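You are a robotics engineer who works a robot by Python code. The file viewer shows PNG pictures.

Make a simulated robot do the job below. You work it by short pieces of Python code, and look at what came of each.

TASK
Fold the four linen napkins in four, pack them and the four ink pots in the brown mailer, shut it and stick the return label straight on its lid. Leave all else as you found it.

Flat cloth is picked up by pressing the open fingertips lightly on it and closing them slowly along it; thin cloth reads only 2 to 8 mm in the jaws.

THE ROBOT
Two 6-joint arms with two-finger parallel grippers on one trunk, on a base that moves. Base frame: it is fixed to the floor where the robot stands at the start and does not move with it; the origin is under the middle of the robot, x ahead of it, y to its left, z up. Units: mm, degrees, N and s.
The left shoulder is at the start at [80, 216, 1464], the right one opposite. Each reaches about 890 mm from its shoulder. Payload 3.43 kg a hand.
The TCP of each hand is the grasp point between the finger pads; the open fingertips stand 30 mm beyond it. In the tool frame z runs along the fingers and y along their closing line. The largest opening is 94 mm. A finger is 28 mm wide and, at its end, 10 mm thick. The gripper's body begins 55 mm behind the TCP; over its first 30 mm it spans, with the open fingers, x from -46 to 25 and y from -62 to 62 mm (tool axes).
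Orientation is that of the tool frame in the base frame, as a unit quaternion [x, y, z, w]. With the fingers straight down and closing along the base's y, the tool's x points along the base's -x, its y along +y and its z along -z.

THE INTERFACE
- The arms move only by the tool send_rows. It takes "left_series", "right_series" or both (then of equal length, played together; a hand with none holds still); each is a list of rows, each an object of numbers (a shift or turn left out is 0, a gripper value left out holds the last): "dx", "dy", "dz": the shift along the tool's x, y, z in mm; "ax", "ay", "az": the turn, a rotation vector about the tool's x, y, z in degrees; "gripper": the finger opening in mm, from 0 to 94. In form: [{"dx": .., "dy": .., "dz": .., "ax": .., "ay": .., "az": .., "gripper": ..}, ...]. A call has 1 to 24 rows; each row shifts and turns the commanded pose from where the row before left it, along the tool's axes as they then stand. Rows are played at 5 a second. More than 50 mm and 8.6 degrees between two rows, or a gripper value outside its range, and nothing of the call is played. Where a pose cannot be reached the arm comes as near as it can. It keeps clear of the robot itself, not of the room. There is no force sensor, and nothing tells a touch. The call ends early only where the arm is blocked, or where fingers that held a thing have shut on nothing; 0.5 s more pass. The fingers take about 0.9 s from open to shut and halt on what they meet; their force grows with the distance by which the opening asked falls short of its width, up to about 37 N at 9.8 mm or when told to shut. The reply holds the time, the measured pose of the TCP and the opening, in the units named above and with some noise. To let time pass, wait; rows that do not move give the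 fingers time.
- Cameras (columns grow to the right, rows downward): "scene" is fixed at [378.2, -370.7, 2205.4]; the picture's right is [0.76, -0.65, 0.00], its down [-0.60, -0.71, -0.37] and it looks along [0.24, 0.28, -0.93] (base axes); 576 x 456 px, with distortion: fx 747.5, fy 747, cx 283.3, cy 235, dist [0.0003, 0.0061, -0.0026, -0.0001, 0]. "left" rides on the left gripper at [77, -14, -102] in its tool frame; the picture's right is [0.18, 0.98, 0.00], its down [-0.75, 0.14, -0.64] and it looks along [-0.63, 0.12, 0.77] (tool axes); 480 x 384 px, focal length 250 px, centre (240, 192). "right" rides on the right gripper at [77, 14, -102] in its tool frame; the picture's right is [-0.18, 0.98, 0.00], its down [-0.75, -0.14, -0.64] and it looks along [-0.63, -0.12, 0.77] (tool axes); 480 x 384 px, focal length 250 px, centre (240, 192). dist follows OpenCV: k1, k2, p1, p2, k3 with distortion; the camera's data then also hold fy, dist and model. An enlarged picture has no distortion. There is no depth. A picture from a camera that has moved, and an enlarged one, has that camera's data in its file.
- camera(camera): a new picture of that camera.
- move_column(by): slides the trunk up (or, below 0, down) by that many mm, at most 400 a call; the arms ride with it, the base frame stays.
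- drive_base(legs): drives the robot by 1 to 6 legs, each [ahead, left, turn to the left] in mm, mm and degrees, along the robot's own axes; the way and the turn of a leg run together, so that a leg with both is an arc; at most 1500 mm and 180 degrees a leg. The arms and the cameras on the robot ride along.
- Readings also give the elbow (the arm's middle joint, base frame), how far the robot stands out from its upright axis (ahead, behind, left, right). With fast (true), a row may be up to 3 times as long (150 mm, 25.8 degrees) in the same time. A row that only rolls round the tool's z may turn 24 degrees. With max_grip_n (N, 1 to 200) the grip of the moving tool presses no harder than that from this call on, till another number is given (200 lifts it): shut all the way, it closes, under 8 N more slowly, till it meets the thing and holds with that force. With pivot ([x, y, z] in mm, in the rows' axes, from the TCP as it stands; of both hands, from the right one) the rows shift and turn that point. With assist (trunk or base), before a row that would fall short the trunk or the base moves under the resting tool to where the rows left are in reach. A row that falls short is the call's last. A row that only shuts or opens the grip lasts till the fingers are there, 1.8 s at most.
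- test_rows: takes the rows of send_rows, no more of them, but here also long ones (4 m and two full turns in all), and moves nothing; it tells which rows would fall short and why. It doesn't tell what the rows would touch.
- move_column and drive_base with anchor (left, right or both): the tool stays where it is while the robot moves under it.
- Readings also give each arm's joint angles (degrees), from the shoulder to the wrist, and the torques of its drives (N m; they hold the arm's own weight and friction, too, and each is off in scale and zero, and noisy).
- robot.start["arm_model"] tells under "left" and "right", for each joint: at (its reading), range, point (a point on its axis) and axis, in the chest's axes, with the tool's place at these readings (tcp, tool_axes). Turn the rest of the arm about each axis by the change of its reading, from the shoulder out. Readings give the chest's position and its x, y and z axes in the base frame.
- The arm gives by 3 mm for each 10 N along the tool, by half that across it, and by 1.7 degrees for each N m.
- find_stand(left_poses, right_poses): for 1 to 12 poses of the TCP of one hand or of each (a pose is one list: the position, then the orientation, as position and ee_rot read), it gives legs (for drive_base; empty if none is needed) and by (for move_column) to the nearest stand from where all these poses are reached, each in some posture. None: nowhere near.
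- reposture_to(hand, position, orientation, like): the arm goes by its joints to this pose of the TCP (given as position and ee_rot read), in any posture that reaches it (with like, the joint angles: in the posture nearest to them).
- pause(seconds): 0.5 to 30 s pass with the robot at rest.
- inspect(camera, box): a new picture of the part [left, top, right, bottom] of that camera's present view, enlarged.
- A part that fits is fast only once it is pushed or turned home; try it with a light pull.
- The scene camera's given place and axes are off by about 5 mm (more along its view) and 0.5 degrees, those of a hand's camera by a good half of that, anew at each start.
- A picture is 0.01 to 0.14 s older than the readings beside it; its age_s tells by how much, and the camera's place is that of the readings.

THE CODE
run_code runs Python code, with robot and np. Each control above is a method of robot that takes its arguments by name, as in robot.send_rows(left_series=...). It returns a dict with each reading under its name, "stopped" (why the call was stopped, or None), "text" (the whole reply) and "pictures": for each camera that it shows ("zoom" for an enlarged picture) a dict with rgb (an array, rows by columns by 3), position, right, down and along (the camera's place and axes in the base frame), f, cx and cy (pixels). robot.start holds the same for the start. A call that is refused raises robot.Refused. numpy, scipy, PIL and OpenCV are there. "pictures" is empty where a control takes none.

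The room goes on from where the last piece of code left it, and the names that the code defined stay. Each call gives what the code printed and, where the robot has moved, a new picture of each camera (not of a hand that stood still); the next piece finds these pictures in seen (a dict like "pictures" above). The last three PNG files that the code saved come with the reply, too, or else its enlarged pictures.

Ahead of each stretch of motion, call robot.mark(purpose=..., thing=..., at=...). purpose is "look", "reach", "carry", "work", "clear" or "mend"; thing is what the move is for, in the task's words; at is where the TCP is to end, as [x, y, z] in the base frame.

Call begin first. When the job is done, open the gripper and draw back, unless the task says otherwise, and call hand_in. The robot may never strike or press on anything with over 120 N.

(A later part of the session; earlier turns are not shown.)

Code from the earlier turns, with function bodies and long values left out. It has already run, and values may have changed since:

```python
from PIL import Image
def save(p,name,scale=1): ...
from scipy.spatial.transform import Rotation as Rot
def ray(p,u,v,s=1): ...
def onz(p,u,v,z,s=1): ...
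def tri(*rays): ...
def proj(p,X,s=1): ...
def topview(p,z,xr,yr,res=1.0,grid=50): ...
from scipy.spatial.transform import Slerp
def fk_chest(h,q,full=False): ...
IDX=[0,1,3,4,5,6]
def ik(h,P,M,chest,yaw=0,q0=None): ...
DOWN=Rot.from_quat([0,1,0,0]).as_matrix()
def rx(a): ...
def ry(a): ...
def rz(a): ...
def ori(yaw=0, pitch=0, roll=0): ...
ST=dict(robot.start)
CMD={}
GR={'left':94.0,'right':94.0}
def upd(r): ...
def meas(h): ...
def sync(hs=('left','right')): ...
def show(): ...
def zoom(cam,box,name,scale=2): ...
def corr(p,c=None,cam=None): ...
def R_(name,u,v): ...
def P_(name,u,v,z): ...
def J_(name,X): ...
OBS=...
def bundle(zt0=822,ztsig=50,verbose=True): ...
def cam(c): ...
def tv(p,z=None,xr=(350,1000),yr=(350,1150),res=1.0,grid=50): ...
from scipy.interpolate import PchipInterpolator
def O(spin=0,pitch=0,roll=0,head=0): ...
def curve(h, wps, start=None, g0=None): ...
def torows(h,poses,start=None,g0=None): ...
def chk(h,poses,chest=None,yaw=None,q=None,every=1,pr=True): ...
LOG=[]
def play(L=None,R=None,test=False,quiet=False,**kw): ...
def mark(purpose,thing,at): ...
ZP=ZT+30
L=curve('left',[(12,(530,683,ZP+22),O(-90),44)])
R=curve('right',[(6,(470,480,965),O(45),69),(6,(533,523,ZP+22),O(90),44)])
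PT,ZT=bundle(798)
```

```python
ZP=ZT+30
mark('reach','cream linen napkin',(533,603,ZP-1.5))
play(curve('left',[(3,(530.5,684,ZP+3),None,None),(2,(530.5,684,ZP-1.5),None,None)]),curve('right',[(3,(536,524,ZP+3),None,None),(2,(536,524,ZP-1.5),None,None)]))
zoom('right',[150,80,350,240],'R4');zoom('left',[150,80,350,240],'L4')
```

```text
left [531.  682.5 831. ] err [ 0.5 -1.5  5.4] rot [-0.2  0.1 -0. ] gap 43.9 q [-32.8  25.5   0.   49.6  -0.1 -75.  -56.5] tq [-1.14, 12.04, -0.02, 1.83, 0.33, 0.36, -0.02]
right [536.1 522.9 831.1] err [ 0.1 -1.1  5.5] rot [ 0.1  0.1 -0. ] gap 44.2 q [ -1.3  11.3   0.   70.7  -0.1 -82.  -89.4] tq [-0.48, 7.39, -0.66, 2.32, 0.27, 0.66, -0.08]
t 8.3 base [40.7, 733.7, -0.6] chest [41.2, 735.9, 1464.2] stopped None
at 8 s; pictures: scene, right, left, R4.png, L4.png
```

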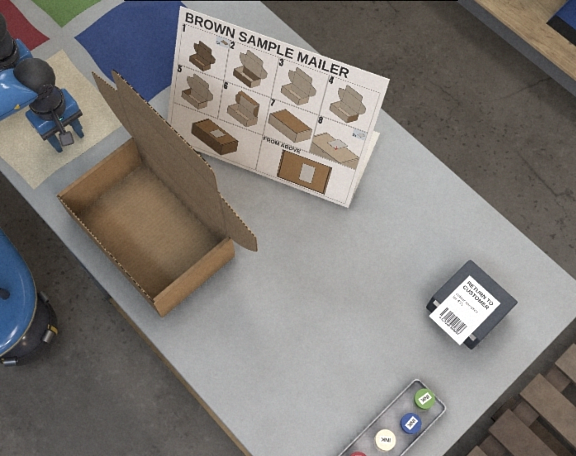

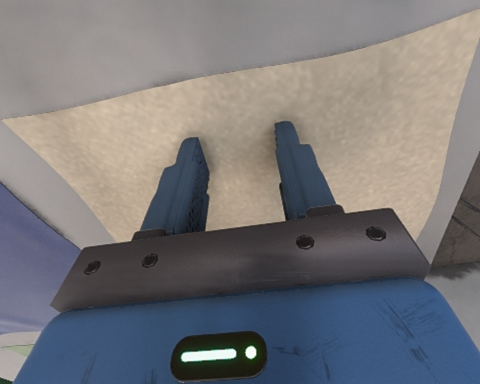

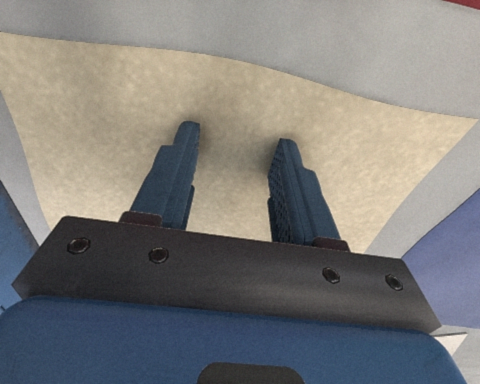

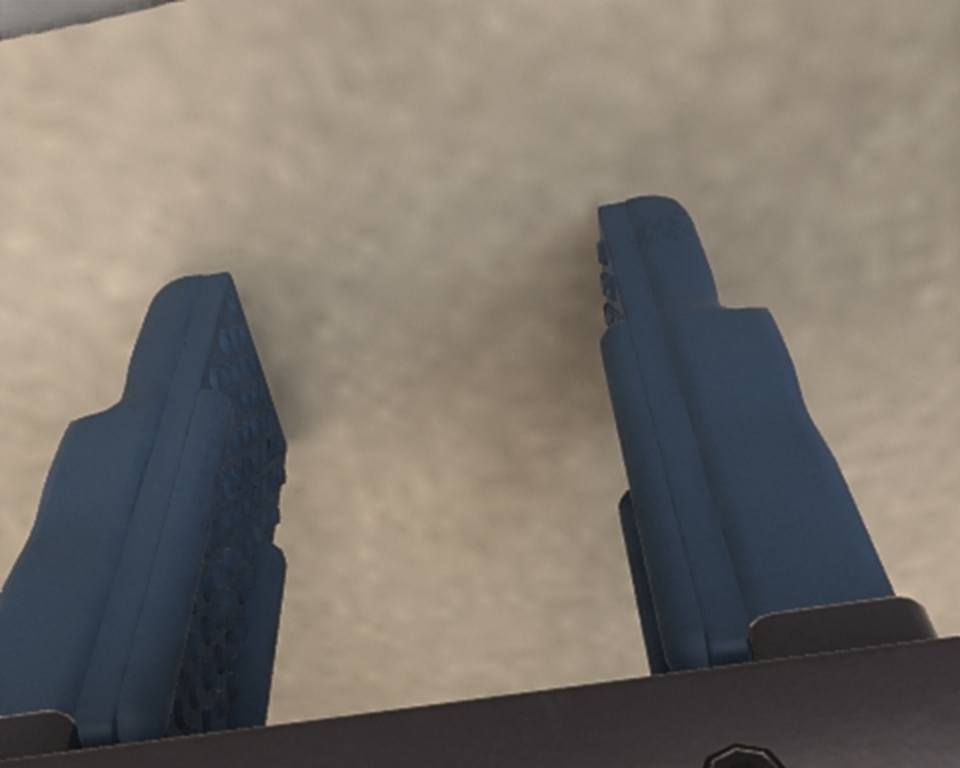

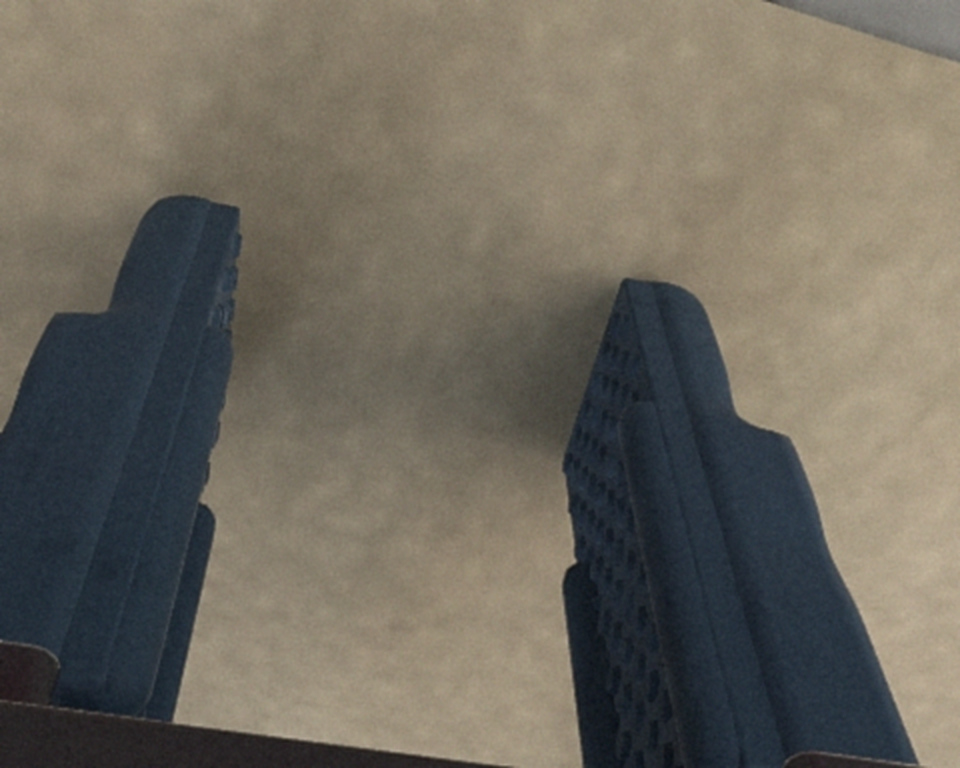

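```python
mark('work','cream linen napkin',(533,603,831))
def pinch(h,g0,dz=0,n=5):
    P,M=CMD[h];gs=list(np.linspace(g0,13,n+1)[1:])+[0,0,0]
    return [(P+np.array([0,0,dz*min(1,(i+1)/2)]),M,float(g)) for i,g in enumerate(gs)]
play(pinch('left',44,2),pinch('right',44,2))
zoom('scene',[0,20,150,200],'S7')
```

```text
left [531. 682. 831.] err [ 0.5 -2.   3.4] rot [-0.2  0.  -0.1] gap 1.9 q [-32.8  25.2   0.   50.1  -0.1 -75.3 -56.4] tq [-0.95, 14.01, -0.03, 3.16, 0.05, -0.06, -0.03]
right [536.  523.  831.2] err [ 0.  -1.   3.6] rot [ 0.2 -0.1 -0. ] gap 1.9 q [ -1.2  11.    0.   71.2   0.1 -82.1 -89.5] tq [0.19, 8.89, -0.7, 4.06, -0.18, 0.32, -0.07]
t 17.5 base [40.7, 733.8, -0.6] chest [42.4, 735.8, 1463.8] stopped None
at 18 s; pictures: scene, right, left, S7.png
```

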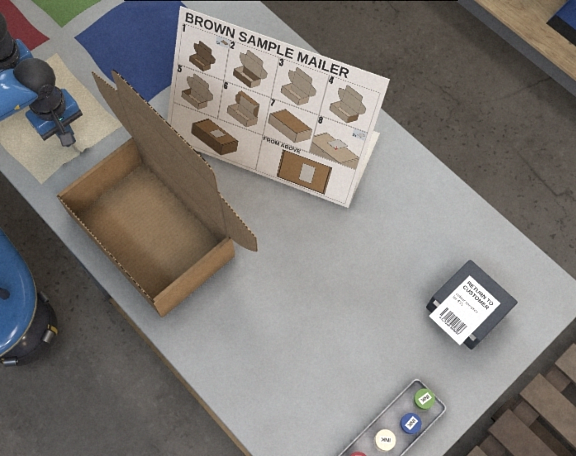

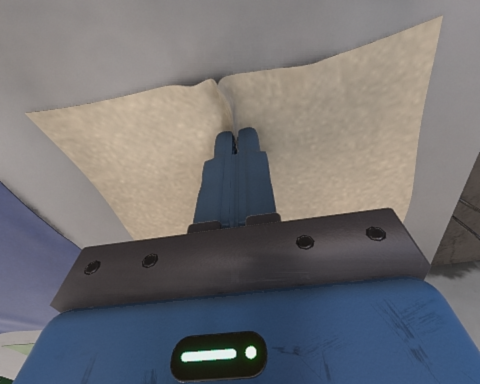

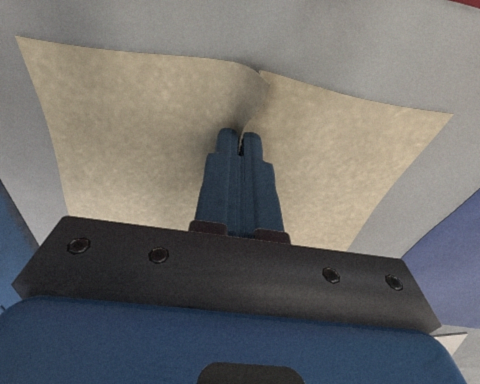

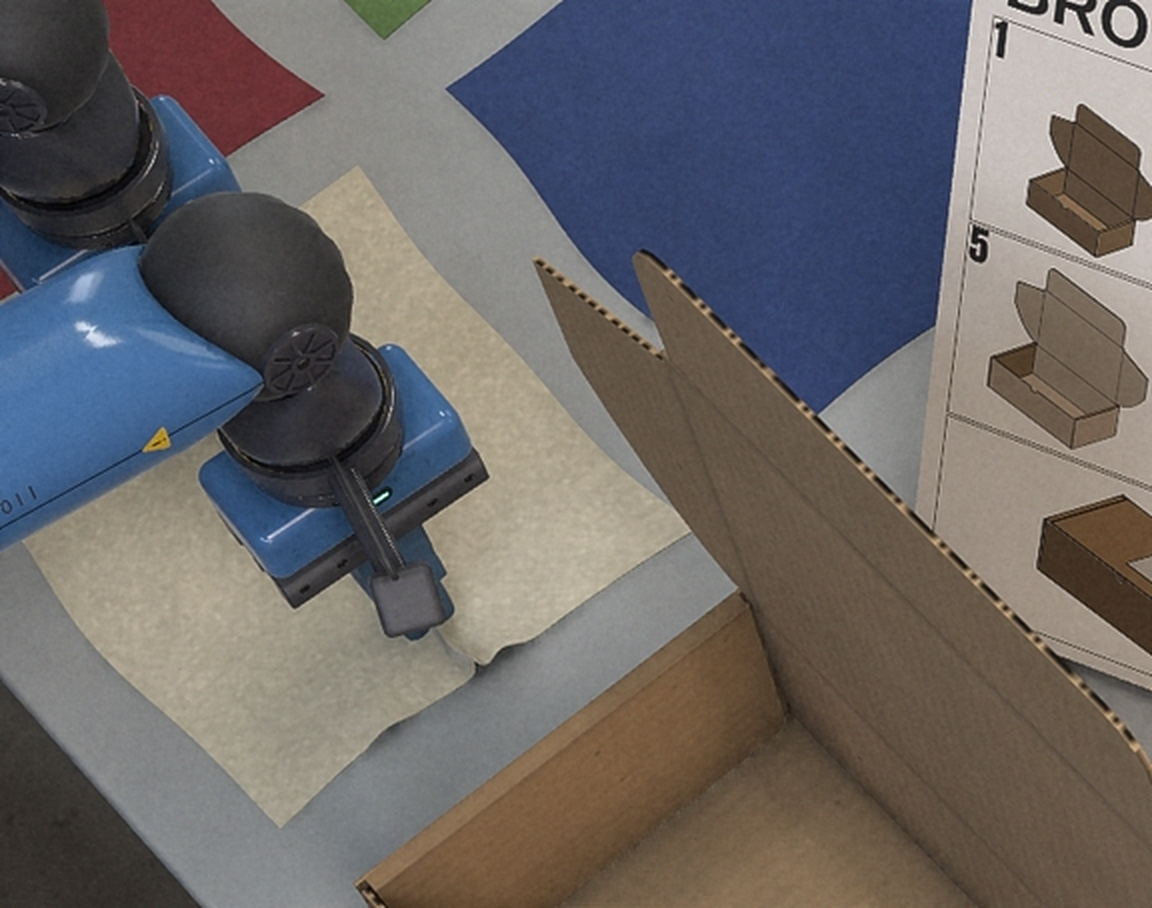

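```python
mark('work','cream linen napkin',(555,603,958))
L=curve('left',[(3,(531,684,870),None,None),(5,(553,684,958),O(-90,4),None)]);R=curve('right',[(3,(536,524,870),None,None),(5,(555,524,958),O(90,4),None)])
chk('left',L);chk('right',R)
play(L,R)
zoom('scene',[0,20,150,200],'S7')
```

```text
left ik err max 0.0 at 3 min [-32.8  21.5  53.4  -2.2 -96.7 -57.5] max [-32.2  24.4  77.4  -0.  -77.8 -56.6] end [-32.2  22.6  77.4  -2.2 -96.7 -57.5]
right ik err max 0.0 at 0 min [  -1.2    9.2   73.4   -0.  -101.2  -89.4] max [ -1.2  10.8  94.3   0.  -84.2 -89.4] end [  -1.2   10.8   94.3   -0.  -101.2  -89.4]
left [553.1 682.6 957.8] err [ 0.1 -1.4 -0.2] rot [ 0.   0.1 -0.1] gap 1.9 q [-32.3  22.4   0.   77.7  -2.3 -96.9 -57.2] tq [-0.56, 17.29, -0.45, 5.71, -0.22, -0.2, -0.01]
right [555.5 522.7 958.6] err [ 0.5 -1.3  0.6] rot [-0.2 -0.2  0. ] gap 1.9 q [  -1.2   10.8    0.    94.5    0.2 -101.6  -89.5] tq [-0.17, 11.32, -0.77, 5.91, -0.28, 0.1, -0.03]
t 19.6 base [40.7, 733.8, -0.6] chest [44.1, 735.2, 1463.8] stopped None
at 20 s; pictures: scene, right, left, S7.png
```

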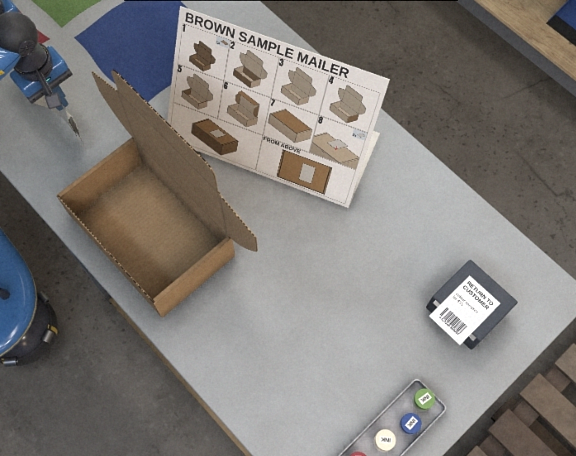

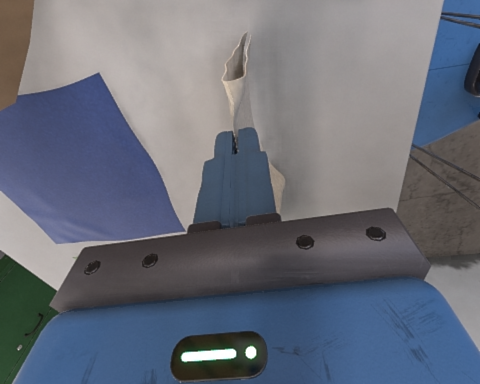

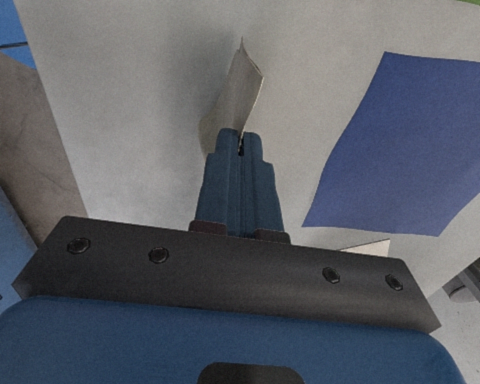

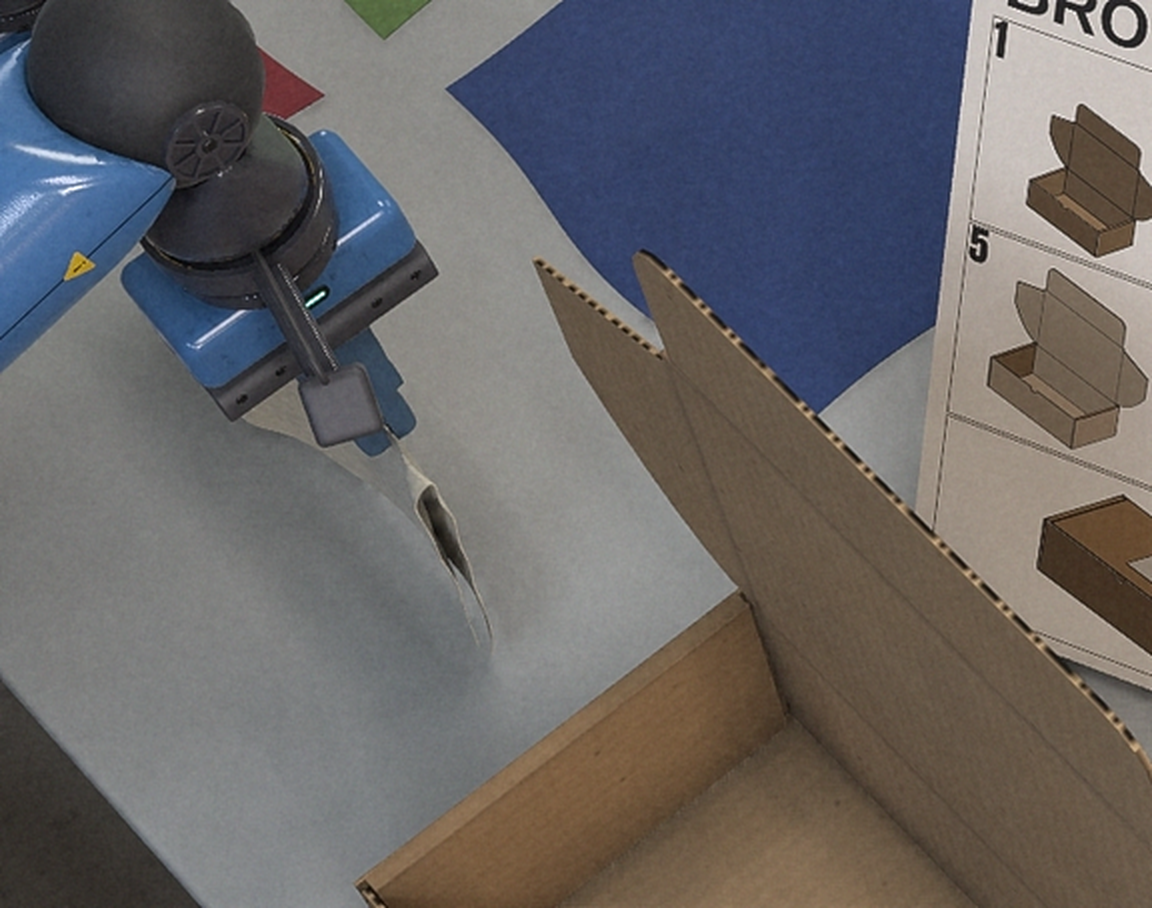

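```python
def T(tip,M): return np.array(tip,float)-30*M[:,2]
def W(n,tip,M,g=None): return (n,T(tip,M),M,g)
def lay(h,y,sp,x0,xe):
    return curve(h,[W(3,(x0-32,y,906),O(sp,12)),W(4,((x0-32+xe)/2-4,y,858),O(sp,26)),W(5,(xe,y,816),O(sp,38))])
L=lay('left',686,-90,556,432);R=lay('right',522,90,558,434)
chk('left',L);chk('right',R)
mark('work','cream linen napkin',(415,604,840))
play(L,R)
zoom('scene',[0,20,150,200],'S7')
```

```text
left ik err max 0.0 at 6 min [-58.   -5.   81.2 -36.5 -95.  -56.4] max [-33.5  19.2  90.1  -3.7 -62.  -18.6] end [-58.   -5.   83.7 -36.5 -62.  -18.6]
right ik err max 0.0 at 11 min [ -1.7 -26.4  97.8  -1.1 -98.3 -89.5] max [ -1.1   7.2 106.5  -0.1 -36.3 -88.2] end [ -1.7 -26.4 100.6  -1.1 -36.3 -88.2]
left [413.1 682.9 840.2] err [-0.4 -3.1  0.6] rot [-0.2 -0.1 -0.2] gap 1.9 q [-58.3  -4.8   0.   83.5 -36.8 -62.2 -18. ] tq [0.04, 6.66, -0.41, 4.99, -0.68, -0.49, -0.01]
right [414.5 521.4 840.6] err [-1.  -0.6  1. ] rot [-0.2 -0.4 -0. ] gap 1.9 q [ -1.3 -26.4   0.  101.   -0.1 -36.8 -89.4] tq [0.46, -0.14, -0.72, 5.91, -0.57, 0.95, -0.03]
t 23.8 base [40.7, 733.7, -0.6] chest [43.4, 735.2, 1463.8] stopped None
at 24 s; pictures: scene, right, left, S7.png
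```

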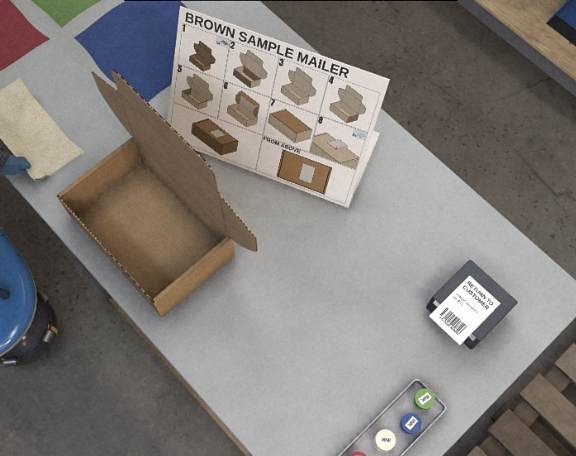

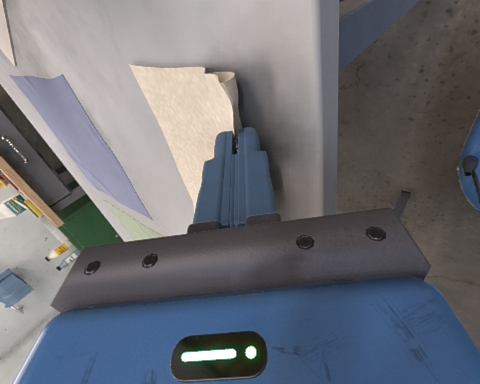

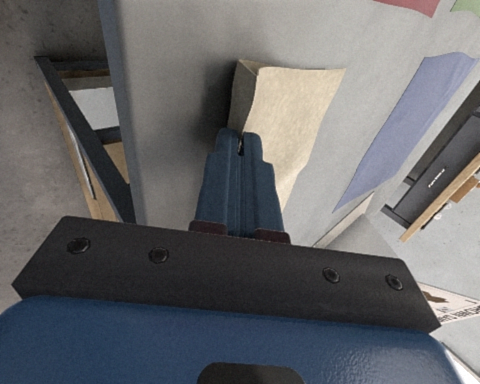

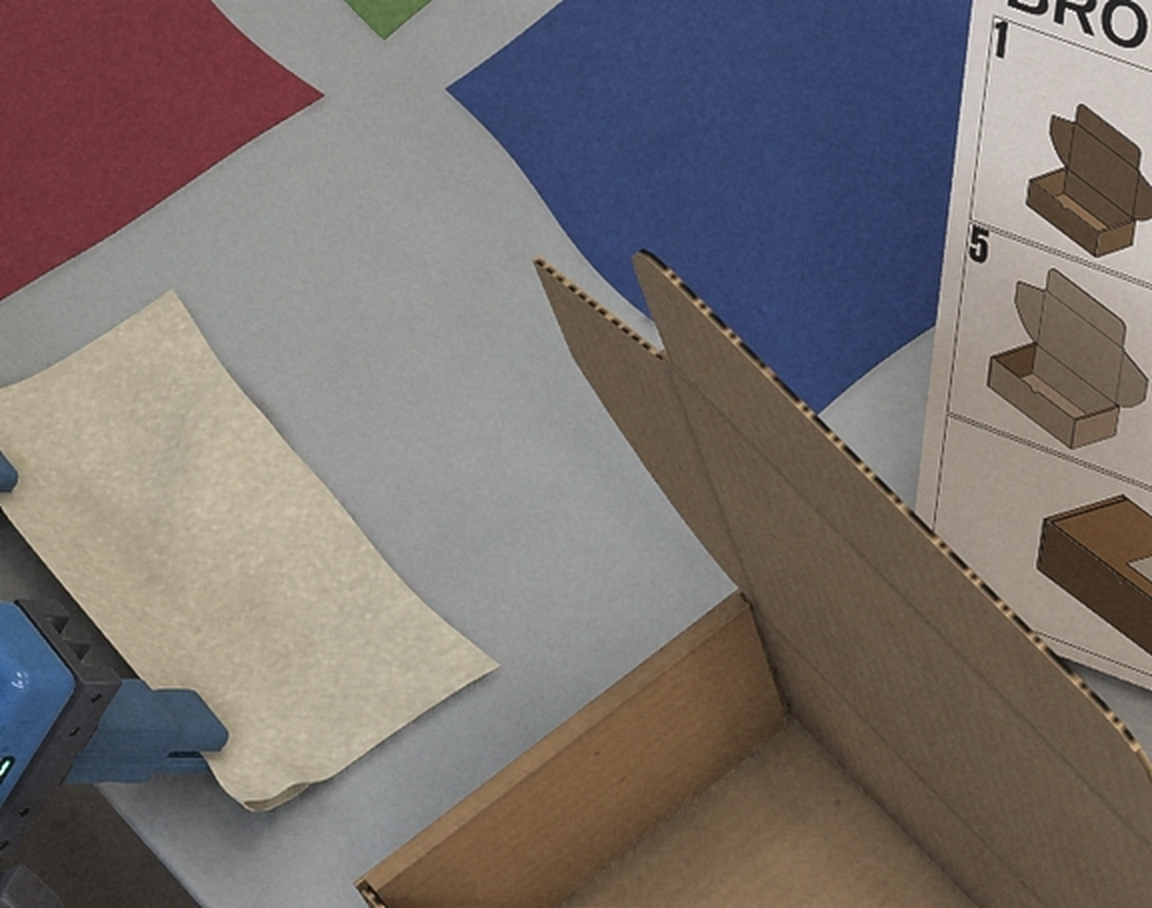

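```python
def release(h,g=20,back=(-28,0,22)):
    P,M=CMD[h]
    return [(P,M,float(g))]*2+curve(h,[(3,P+np.array(back),M,g)],g0=g)
mark('clear','cream linen napkin',(386,604,862))
play(release('left'),release('right'),quiet=True)
mark('reach','red linen napkin',(518,892,853))
L=curve('left',[(3,(410,730,895),O(-90,28),28),(7,(516,972,856),O(-90),44)]);R=curve('right',[(3,(410,565,895),O(90,28),28),(7,(521,812,856),O(90),44)])
chk('left',L);chk('right',R)
play(L,R)
zoom('scene',[0,20,150,200],'S7')
Image.fromarray(tv(cam('left'),xr=(350,700),yr=(720,1070),res=0.5)).save('a.png');Image.fromarray(tv(cam('right'),xr=(350,700),yr=(720,1070),res=0.5)).save('b.png')
```

```text
left ik err max 0.0 at 8 min [-58.7 -10.4  82.2 -31.3 -88.3 -93.2] max [  3.8   6.1 104.1  -0.  -70.5 -24.3] end [  3.8   6.1  82.2  -0.  -88.3 -93.2]
right ik err max 0.0 at 8 min [-36.8 -30.4  54.3  -7.5 -85.8 -83.2] max [ -5.6  25.6 113.6   0.  -46.4 -53.8] end [-36.8  25.6  54.3   0.  -79.9 -53.8]
Traceback (most recent call last):
  File "code21", line 10, in <module>
    play(L,R)
    ~~~~^^^^^
  File "code14", line 40, in play
    elif not kw.get('fast'): assert md<=50 and ma<=8.6,(h,md,ma)
                                    ^^^^^^^^^^^^^^^^^^
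AssertionError: ('left', np.float64(52.52274544423587), np.float64(4.0))
at 26 s; pictures: scene, right, left
```

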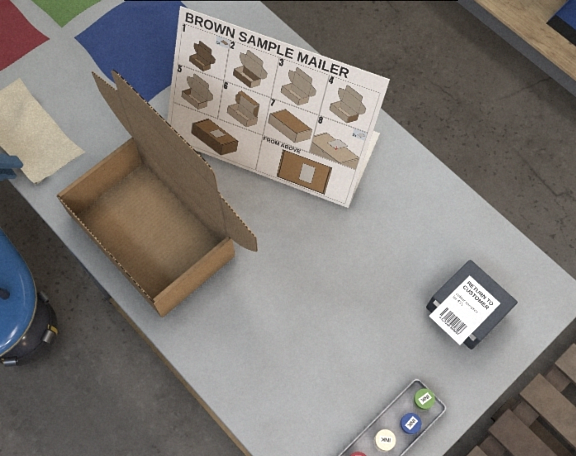

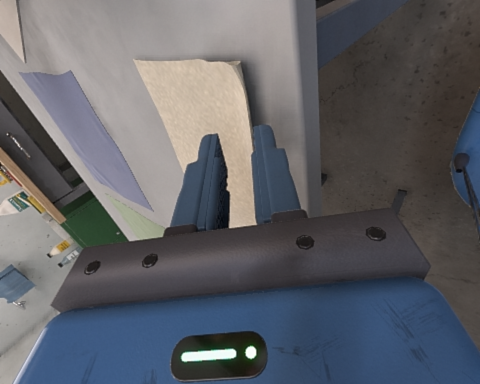

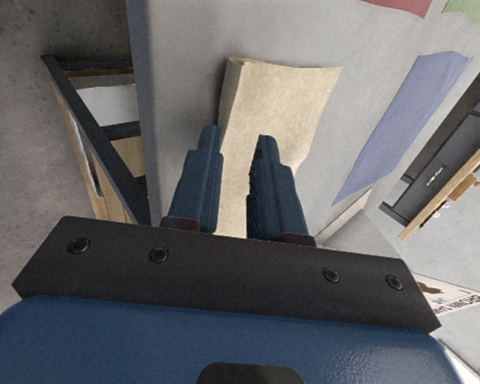

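```python
def retime(S):
    n=len(next(iter(S.values())));w=np.ones(n)
    for h,v in S.items():
        for i,r in enumerate(torows(h,v)):
            w[i]=max(w[i],np.linalg.norm([r['dx'],r['dy'],r['dz']])/46,np.linalg.norm([r['ax'],r['ay'],r['az']])/8.2)
    if w.max()<=1.04: return S
    c=np.r_[0,np.cumsum(w)];m=int(np.ceil(c[-1]));t=np.interp(np.linspace(0,c[-1],m+1)[1:],c,np.arange(n+1));out={}
    for h,v in S.items():
        P=np.array([CMD[h][0]]+[a[0] for a in v]);M=Rot.from_matrix([CMD[h][1]]+[a[1] for a in v]);g=[GR[h]]+[a[2] for a in v]
        Mi=Slerp(np.arange(n+1),M)(np.clip(t,0,n)).as_matrix()
        out[h]=[(np.array([np.interp(s,np.arange(n+1),P[:,k]) for k in range(3)]),Mi[j],float(g[int(np.ceil(s-1e-6))])) for j,s in enumerate(t)]
    return out
_play=play
def play(L=None,R=None,**kw):
    S={h:v for h,v in(('left',L),('right',R)) if v};n=max(len(v) for v in S.values())
    for h in S: S[h]=list(S[h])+[S[h][-1]]*(n-len(S[h]))
    if not kw.get('fast'): S=retime(S)
    return _play(S.get('left'),S.get('right'),**kw)
mark('reach','red linen napkin',(518,892,856))
play(L,R)
zoom('scene',[0,20,150,200],'S7')
Image.fromarray(tv(cam('left'),799.5,xr=(350,700),yr=(720,1070),res=0.5)).save('a.png');Image.fromarray(tv(cam('right'),799.5,xr=(350,700),yr=(720,1070),res=0.5)).save('b.png')
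```

```text
left [529.8 971.1 845. ] err [ 13.8  -0.9 -11. ] rot [-0.1  0.1 -0.2] gap 44.0 q [  3.6   8.3   0.   77.6  -0.1 -85.7 -92.8] tq [-1.17, 12.34, 0.08, 5.53, 0.1, -0.13, 0.03]
right [530.2 811.7 849.2] err [ 9.2 -0.3 -6.8] rot [-0.1 -0.1 -0. ] gap 43.9 q [-36.2  27.5   0.   50.    0.1 -77.5 -54.5] tq [-0.05, 14.93, -0.64, 5.56, -0.01, 0.07, -0.1]
t 28.9 base [40.8, 733.8, -0.6] chest [44.9, 736.1, 1463.8] stopped None
at 29 s; pictures: scene, right, left, S7.png, a.png, b.png
```

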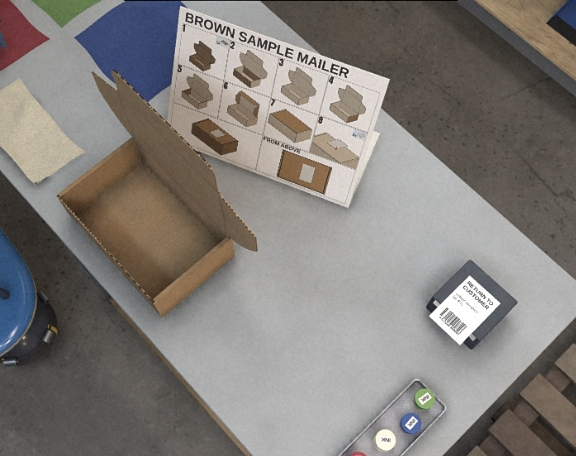

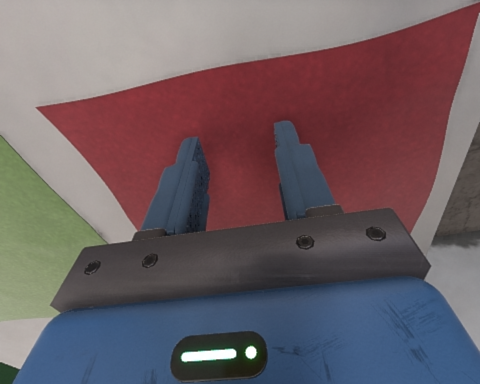

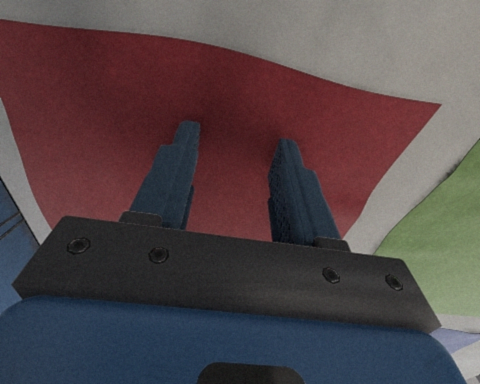

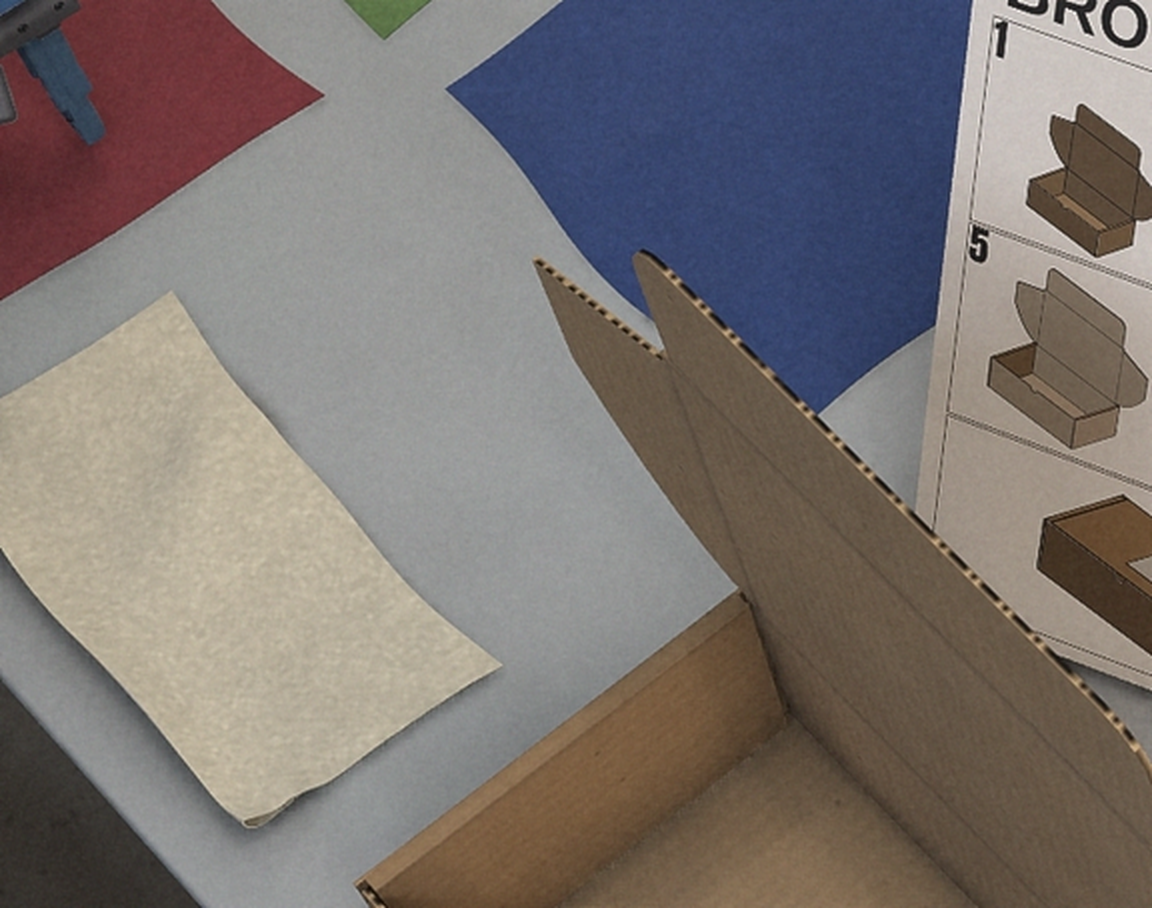

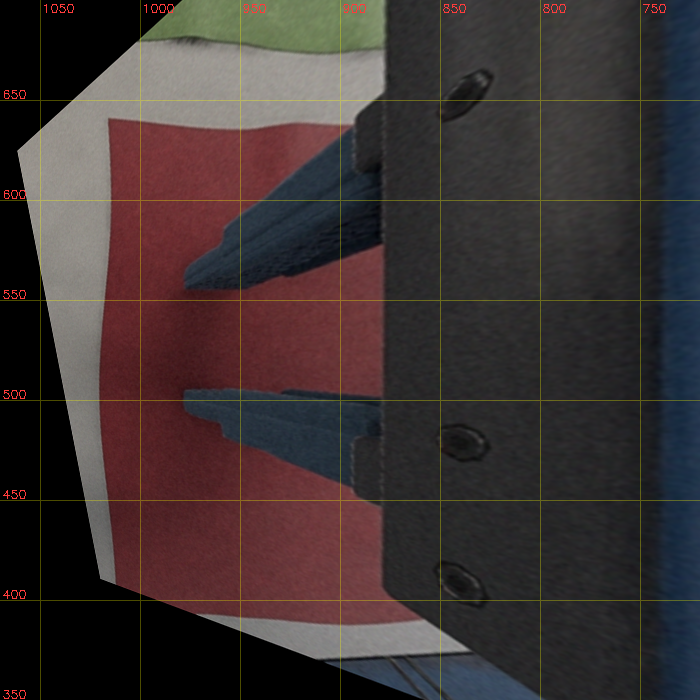

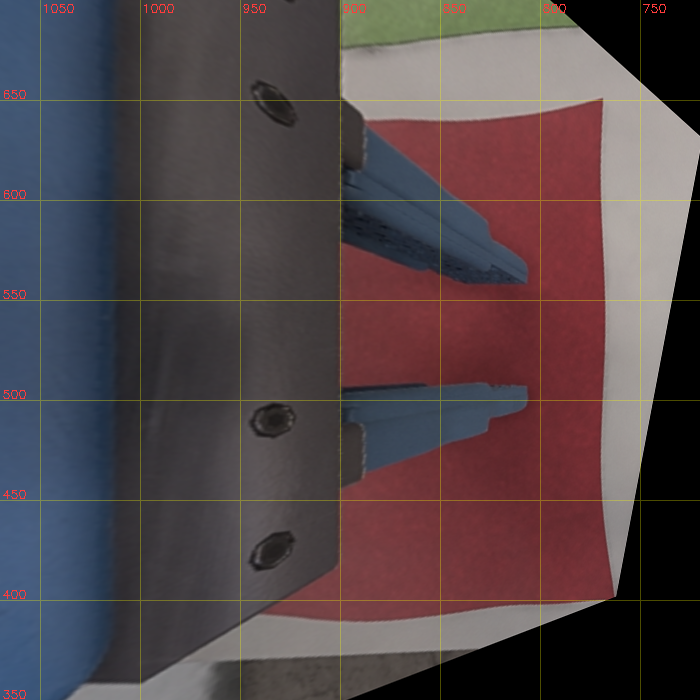

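```python
for r in LOG[-3:]: print(r['text'][:700]);print('--')
```

```text
time: 23.8
left_position: [413.1, 682.9, 840.2]
left_ee_rot: [0.667, 0.669, 0.23, 0.232]
left_finger_gap: 1.9
left_joint angles: [-58.3, -4.8, 0.0, 83.5, -36.8, -62.2, -18.0]
left_joint torques: [0.04, 6.66, -0.41, 4.99, -0.68, -0.49, -0.01]
left_elbow: [130.0, 944.0, 1100.0]
right_position: [414.5, 521.4, 840.6]
right_ee_rot: [0.67, -0.668, 0.227, -0.231]
right_finger_gap: 1.9
right_joint angles: [-1.3, -26.4, 0.0, 101.0, -0.1, -36.8, -89.4]
right_joint torques: [0.46, -0.14, -0.72, 5.91, -0.57, 0.95, -0.03]
right_elbow: [-7.0, 517.0, 1123.0]
left joints allow a turn about the tool's z of: [150.0, -190.0]
right joints allow a turn about the tool's z of: [260.0, -80.0]
trunk travel left (dow
--
time: 25.6
left_position: [398.1, 684.2, 851.7]
left_ee_rot: [0.667, 0.669, 0.23, 0.232]
left_finger_gap: 19.7
left_joint angles: [-60.6, -6.6, 0.0, 87.6, -36.6, -65.2, -17.5]
left_joint torques: [0.02, 8.01, -0.5, 5.4, -0.54, 0.22, -0.03]
left_elbow: [124.0, 954.0, 1100.0]
left hand out of reach, approached as far as the arm can: row 4 (row 4: the arm would meet the robot's body; short by 4.0 mm and 0.0 degrees)
right_position: [395.8, 520.5, 855.0]
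right_ee_rot: [0.67, -0.667, 0.232, -0.231]
right_finger_gap: 19.7
right_joint angles: [-1.4, -30.1, 0.0, 105.6, -0.6, -37.3, -89.1]
right_joint torques: [0.2, -0.57, -0.74, 6.02, 0.07, 0.95, -0.12]
right_elbow: [-28.9, 517.0, 1132.0]
left joint
--
time: 28.9
left_position: [529.8, 971.1, 845.0]
left_ee_rot: [0.706, 0.708, 0.001, 0.0]
left_finger_gap: 44.0
left_joint angles: [3.6, 8.3, 0.0, 77.6, -0.1, -85.7, -92.8]
left_joint torques: [-1.17, 12.34, 0.08, 5.53, 0.1, -0.13, 0.03]
left_elbow: [215.0, 954.0, 1111.0]
right_position: [530.2, 811.7, 849.2]
right_ee_rot: [-0.707, 0.707, 0.001, 0.0]
right_finger_gap: 43.9
right_joint angles: [-36.2, 27.5, 0.0, 50.0, 0.1, -77.5, -54.5]
right_joint torques: [-0.05, 14.93, -0.64, 5.56, -0.01, 0.07, -0.1]
right_elbow: [284.0, 635.0, 1160.0]
left joints allow a turn about the tool's z of: [80.0, -260.0]
right joints allow a turn about the tool's z of: [220.0, -110.0]
trunk travel left (down, up): 
--
at 29 s; pictures: none, as the robot has not moved
```

```python
CMD['right']=(CMD['right'][0]+[9.33,0,-7.33],CMD['right'][1]);CMD['left']=(CMD['left'][0]+[13.6,0,-11.1],CMD['left'][1])
class Short(Exception): pass
def _play(L=None,R=None,test=False,quiet=False,**kw):
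    S={h:v for h,v in(('left',L),('right',R)) if v};n=len(next(iter(S.values())))
    rows={h:torows(h,S[h]) for h in S}
    if test:
        for h in S: chk(h,S[h])
        st=int(np.ceil(n/24));sub={h:(S[h][::-1][::st])[::-1] for h in S}
        print(n,'rows:',robot.test_rows(**{h+'_series':torows(h,sub[h]) for h in S})['text']);return
    k=int(np.ceil(n/24));cut=np.linspace(0,n,k+1).round().astype(int)
    for a,b in zip(cut[:-1],cut[1:]):
        arg={h+'_series':rows[h][a:b] for h in S}
        t=robot.test_rows(**arg)['text']
        if 'every row is in reach' not in t: raise Short('not sent (rows %d-%d): '%(a,b)+t)
        r=upd(robot.send_rows(**arg,**kw));LOG.append(r)
        for h in S: CMD[h]=(S[h][b-1][0].copy(),S[h][b-1][1].copy());GR[h]=S[h][b-1][2]
        if r['stopped'] or 'out of reach' in r['text'] or 'short' in r['text']:
            print(r['text']);raise Short('stopped')
    if not quiet: show()
    return r
ZC=831
mark('reach','red linen napkin',(518,892,ZC))
L=curve('left',[(3,(515,973,ZC+5),None,None),(2,(515,973,ZC-3.5),None,None)]);R=curve('right',[(3,(520.5,813,ZC+5),None,None),(2,(520.5,813,ZC-3.5),None,None)])
play(L,R)
mark('work','red linen napkin',(518,892,ZC))
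play(pinch('left',44),pinch('right',44))
```

```text
left [514.1 972.  831.1] err [-0.9 -1.   3.6] rot [-0.2  0.1 -0.2] gap 44.0 q [  4.    6.5   0.   77.   -0.1 -83.4 -93.1] tq [-0.82, 10.06, 0.06, 3.91, 0.13, -0.01, 0.06]
right [520.1 812.3 831.2] err [-0.4 -0.7  3.7] rot [ 0.1 -0.1 -0. ] gap 43.9 q [-37.   27.9   0.   45.7   0.1 -73.5 -53.7] tq [-0.25, 12.46, -0.64, 3.19, 0.28, 0.29, -0.11]
t 30.3 base [40.7, 733.7, -0.6] chest [41.9, 734.6, 1464.1] stopped None
left [515.  971.8 831.1] err [ 0.  -1.2  3.6] rot [-0.2 -0.2 -0.2] gap 1.9 q [  4.1   6.5   0.   77.1   0.2 -83.4 -93.3] tq [-0.13, 9.1, -0.59, 4.16, -0.14, -0.16, 0.0]
right [520.3 812.5 831.2] err [-0.2 -0.5  3.7] rot [ 0.4 -0.2  0.1] gap 1.9 q [-37.1  27.5   0.   46.4  -0.1 -73.6 -53.5] tq [-0.02, 11.75, -0.65, 3.22, 0.01, 0.03, -0.08]
t 48.8 base [40.7, 733.7, -0.6] chest [42.7, 734.7, 1463.8] stopped None
at 49 s; pictures: scene, right, left
```

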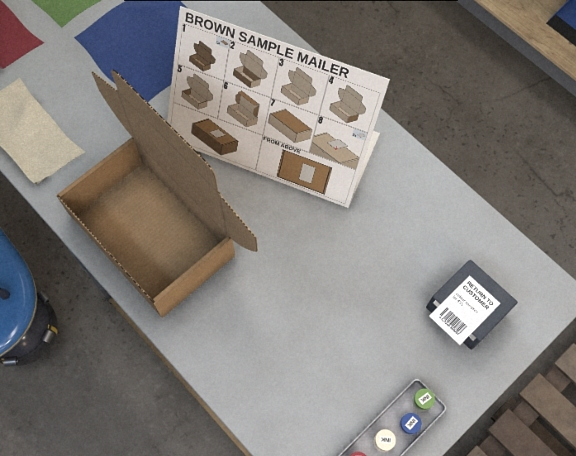

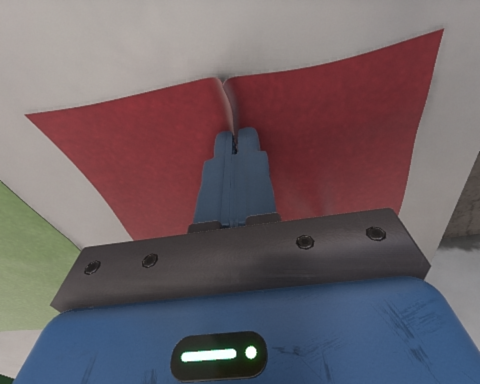

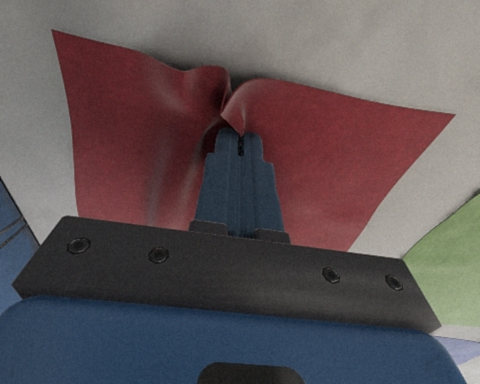

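```python
Image.fromarray(tv(cam('left'),799.5,xr=(350,700),yr=(720,1070),res=0.5)).save('a.png');Image.fromarray(tv(cam('right'),799.5,xr=(350,700),yr=(720,1070),res=0.5)).save('b.png')
zoom('left',[120,30,340,206],'L5')
```

```text
at 49 s; pictures: a.png, b.png, L5.png
```

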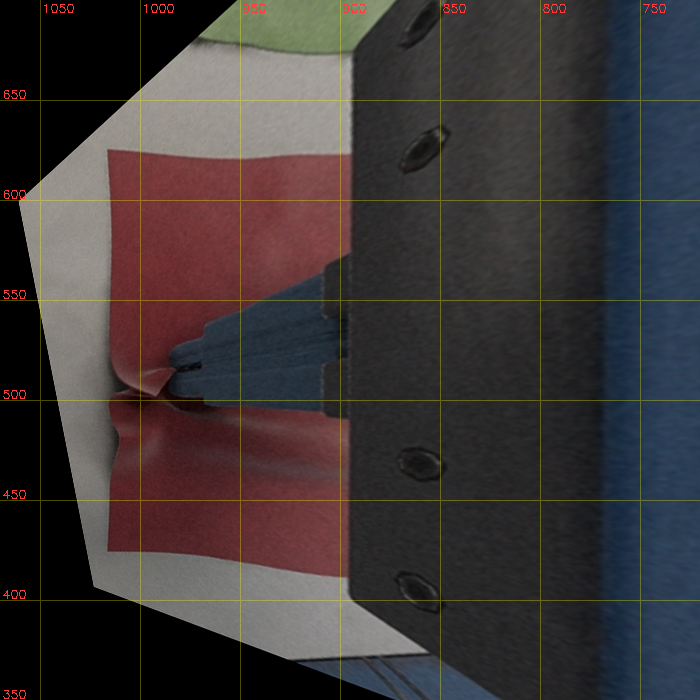

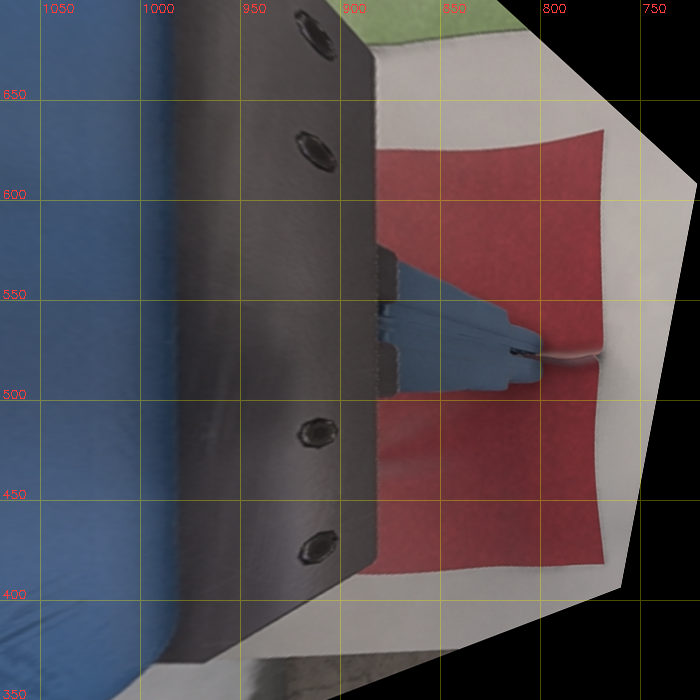

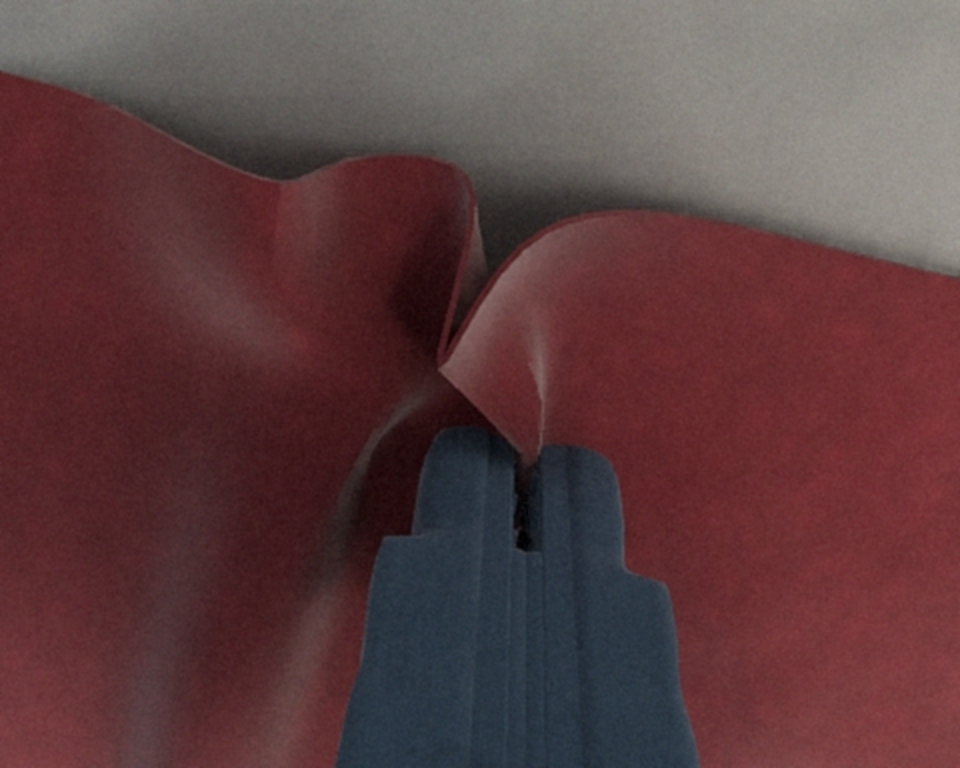

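```python
def liftlay(h,sp,y,xtop,xe,pe=38):
    P=CMD[h][0]
    return curve(h,[(3,(P[0],P[1],870),None,None),(5,(xtop,y,958),O(sp,4),None),(1,None,None,None),
        W(3,(xtop-30,y,906),O(sp,12)),W(4,((xtop-30+xe)/2-4,y,858),O(sp,pe*0.68)),W(5,(xe,y,816),O(sp,pe))])
L=liftlay('left',-90,974,555,438);R=liftlay('right',90,812,560,443)
play(L,R,test=True)
mark('work','red linen napkin',(422,893,840))
play(L,R)
Image.fromarray(tv(cam('left'),801,xr=(350,700),yr=(720,1070),res=0.5)).save('a.png');Image.fromarray(tv(cam('right'),801,xr=(350,700),yr=(720,1070),res=0.5)).save('b.png')
```

```text
left ik err max 0.0 at 9 min [   3.9  -26.    79.    -0.  -101.4 -103.2] max [  8.8  10.2 106.6   8.4 -37.  -93.3] end [   8.8  -26.   100.5    8.4  -37.  -103.2]
right ik err max 0.0 at 9 min [-59.4   0.5  49.1 -36.7 -94.2 -55.6] max [-35.2  27.   83.9   0.  -61.8 -18.2] end [-59.4   0.5  77.8 -36.7 -61.8 -18.2]
21 rows: every row is in reach
left [419.3 972.5 840.4] err [-0.2 -1.5  0.8] rot [0.1 0.1 0. ] gap 1.9 q [   8.3  -26.4    0.   100.9    7.7  -37.1 -102.2] tq [0.77, 1.32, -0.35, 6.38, -0.1, 0.76, -0.01]
right [424.7 811.7 840.2] err [ 0.2 -0.3  0.6] rot [-0.3  0.  -0.2] gap 1.9 q [-59.4   0.3   0.   78.3 -36.3 -62.1 -18.7] tq [1.05, 7.05, -0.69, 5.59, -0.73, -0.22, -0.14]
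t 53.7 base [40.7, 733.7, -0.6] chest [44.3, 735.3, 1463.8] stopped None
at 54 s; pictures: scene, right, left, a.png, b.png
```

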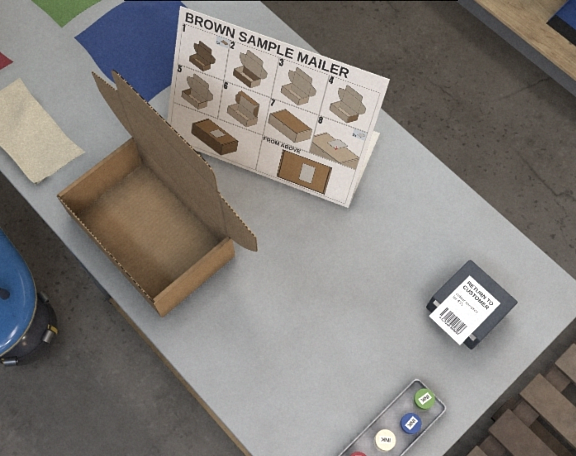

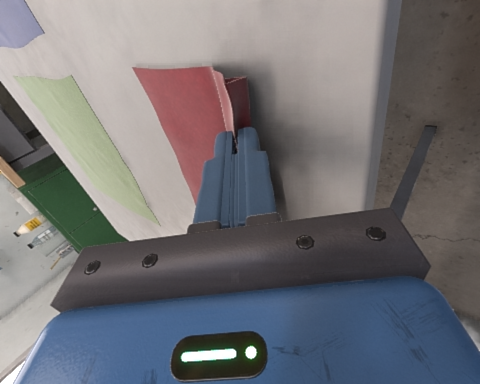

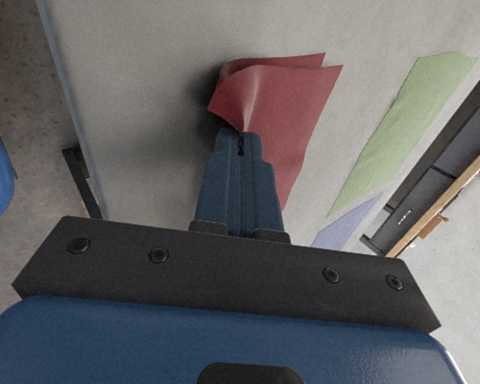

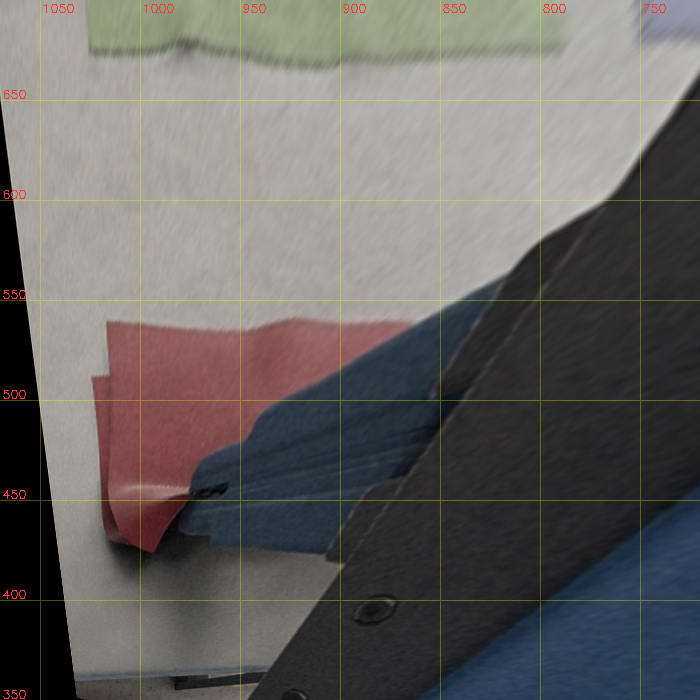

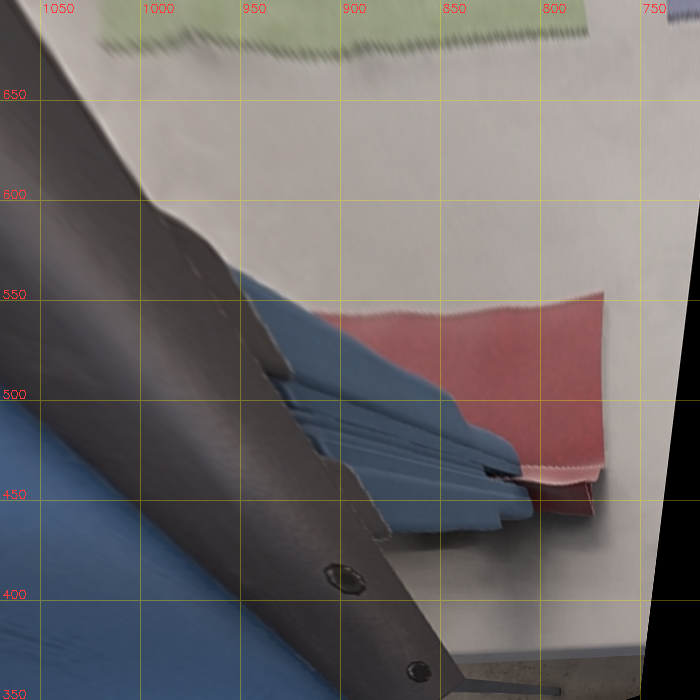

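```python
zoom('left',[190,35,360,171],'L5');zoom('right',[120,45,280,173],'R5')
```

```text
at 54 s; pictures: L5.png, R5.png
```

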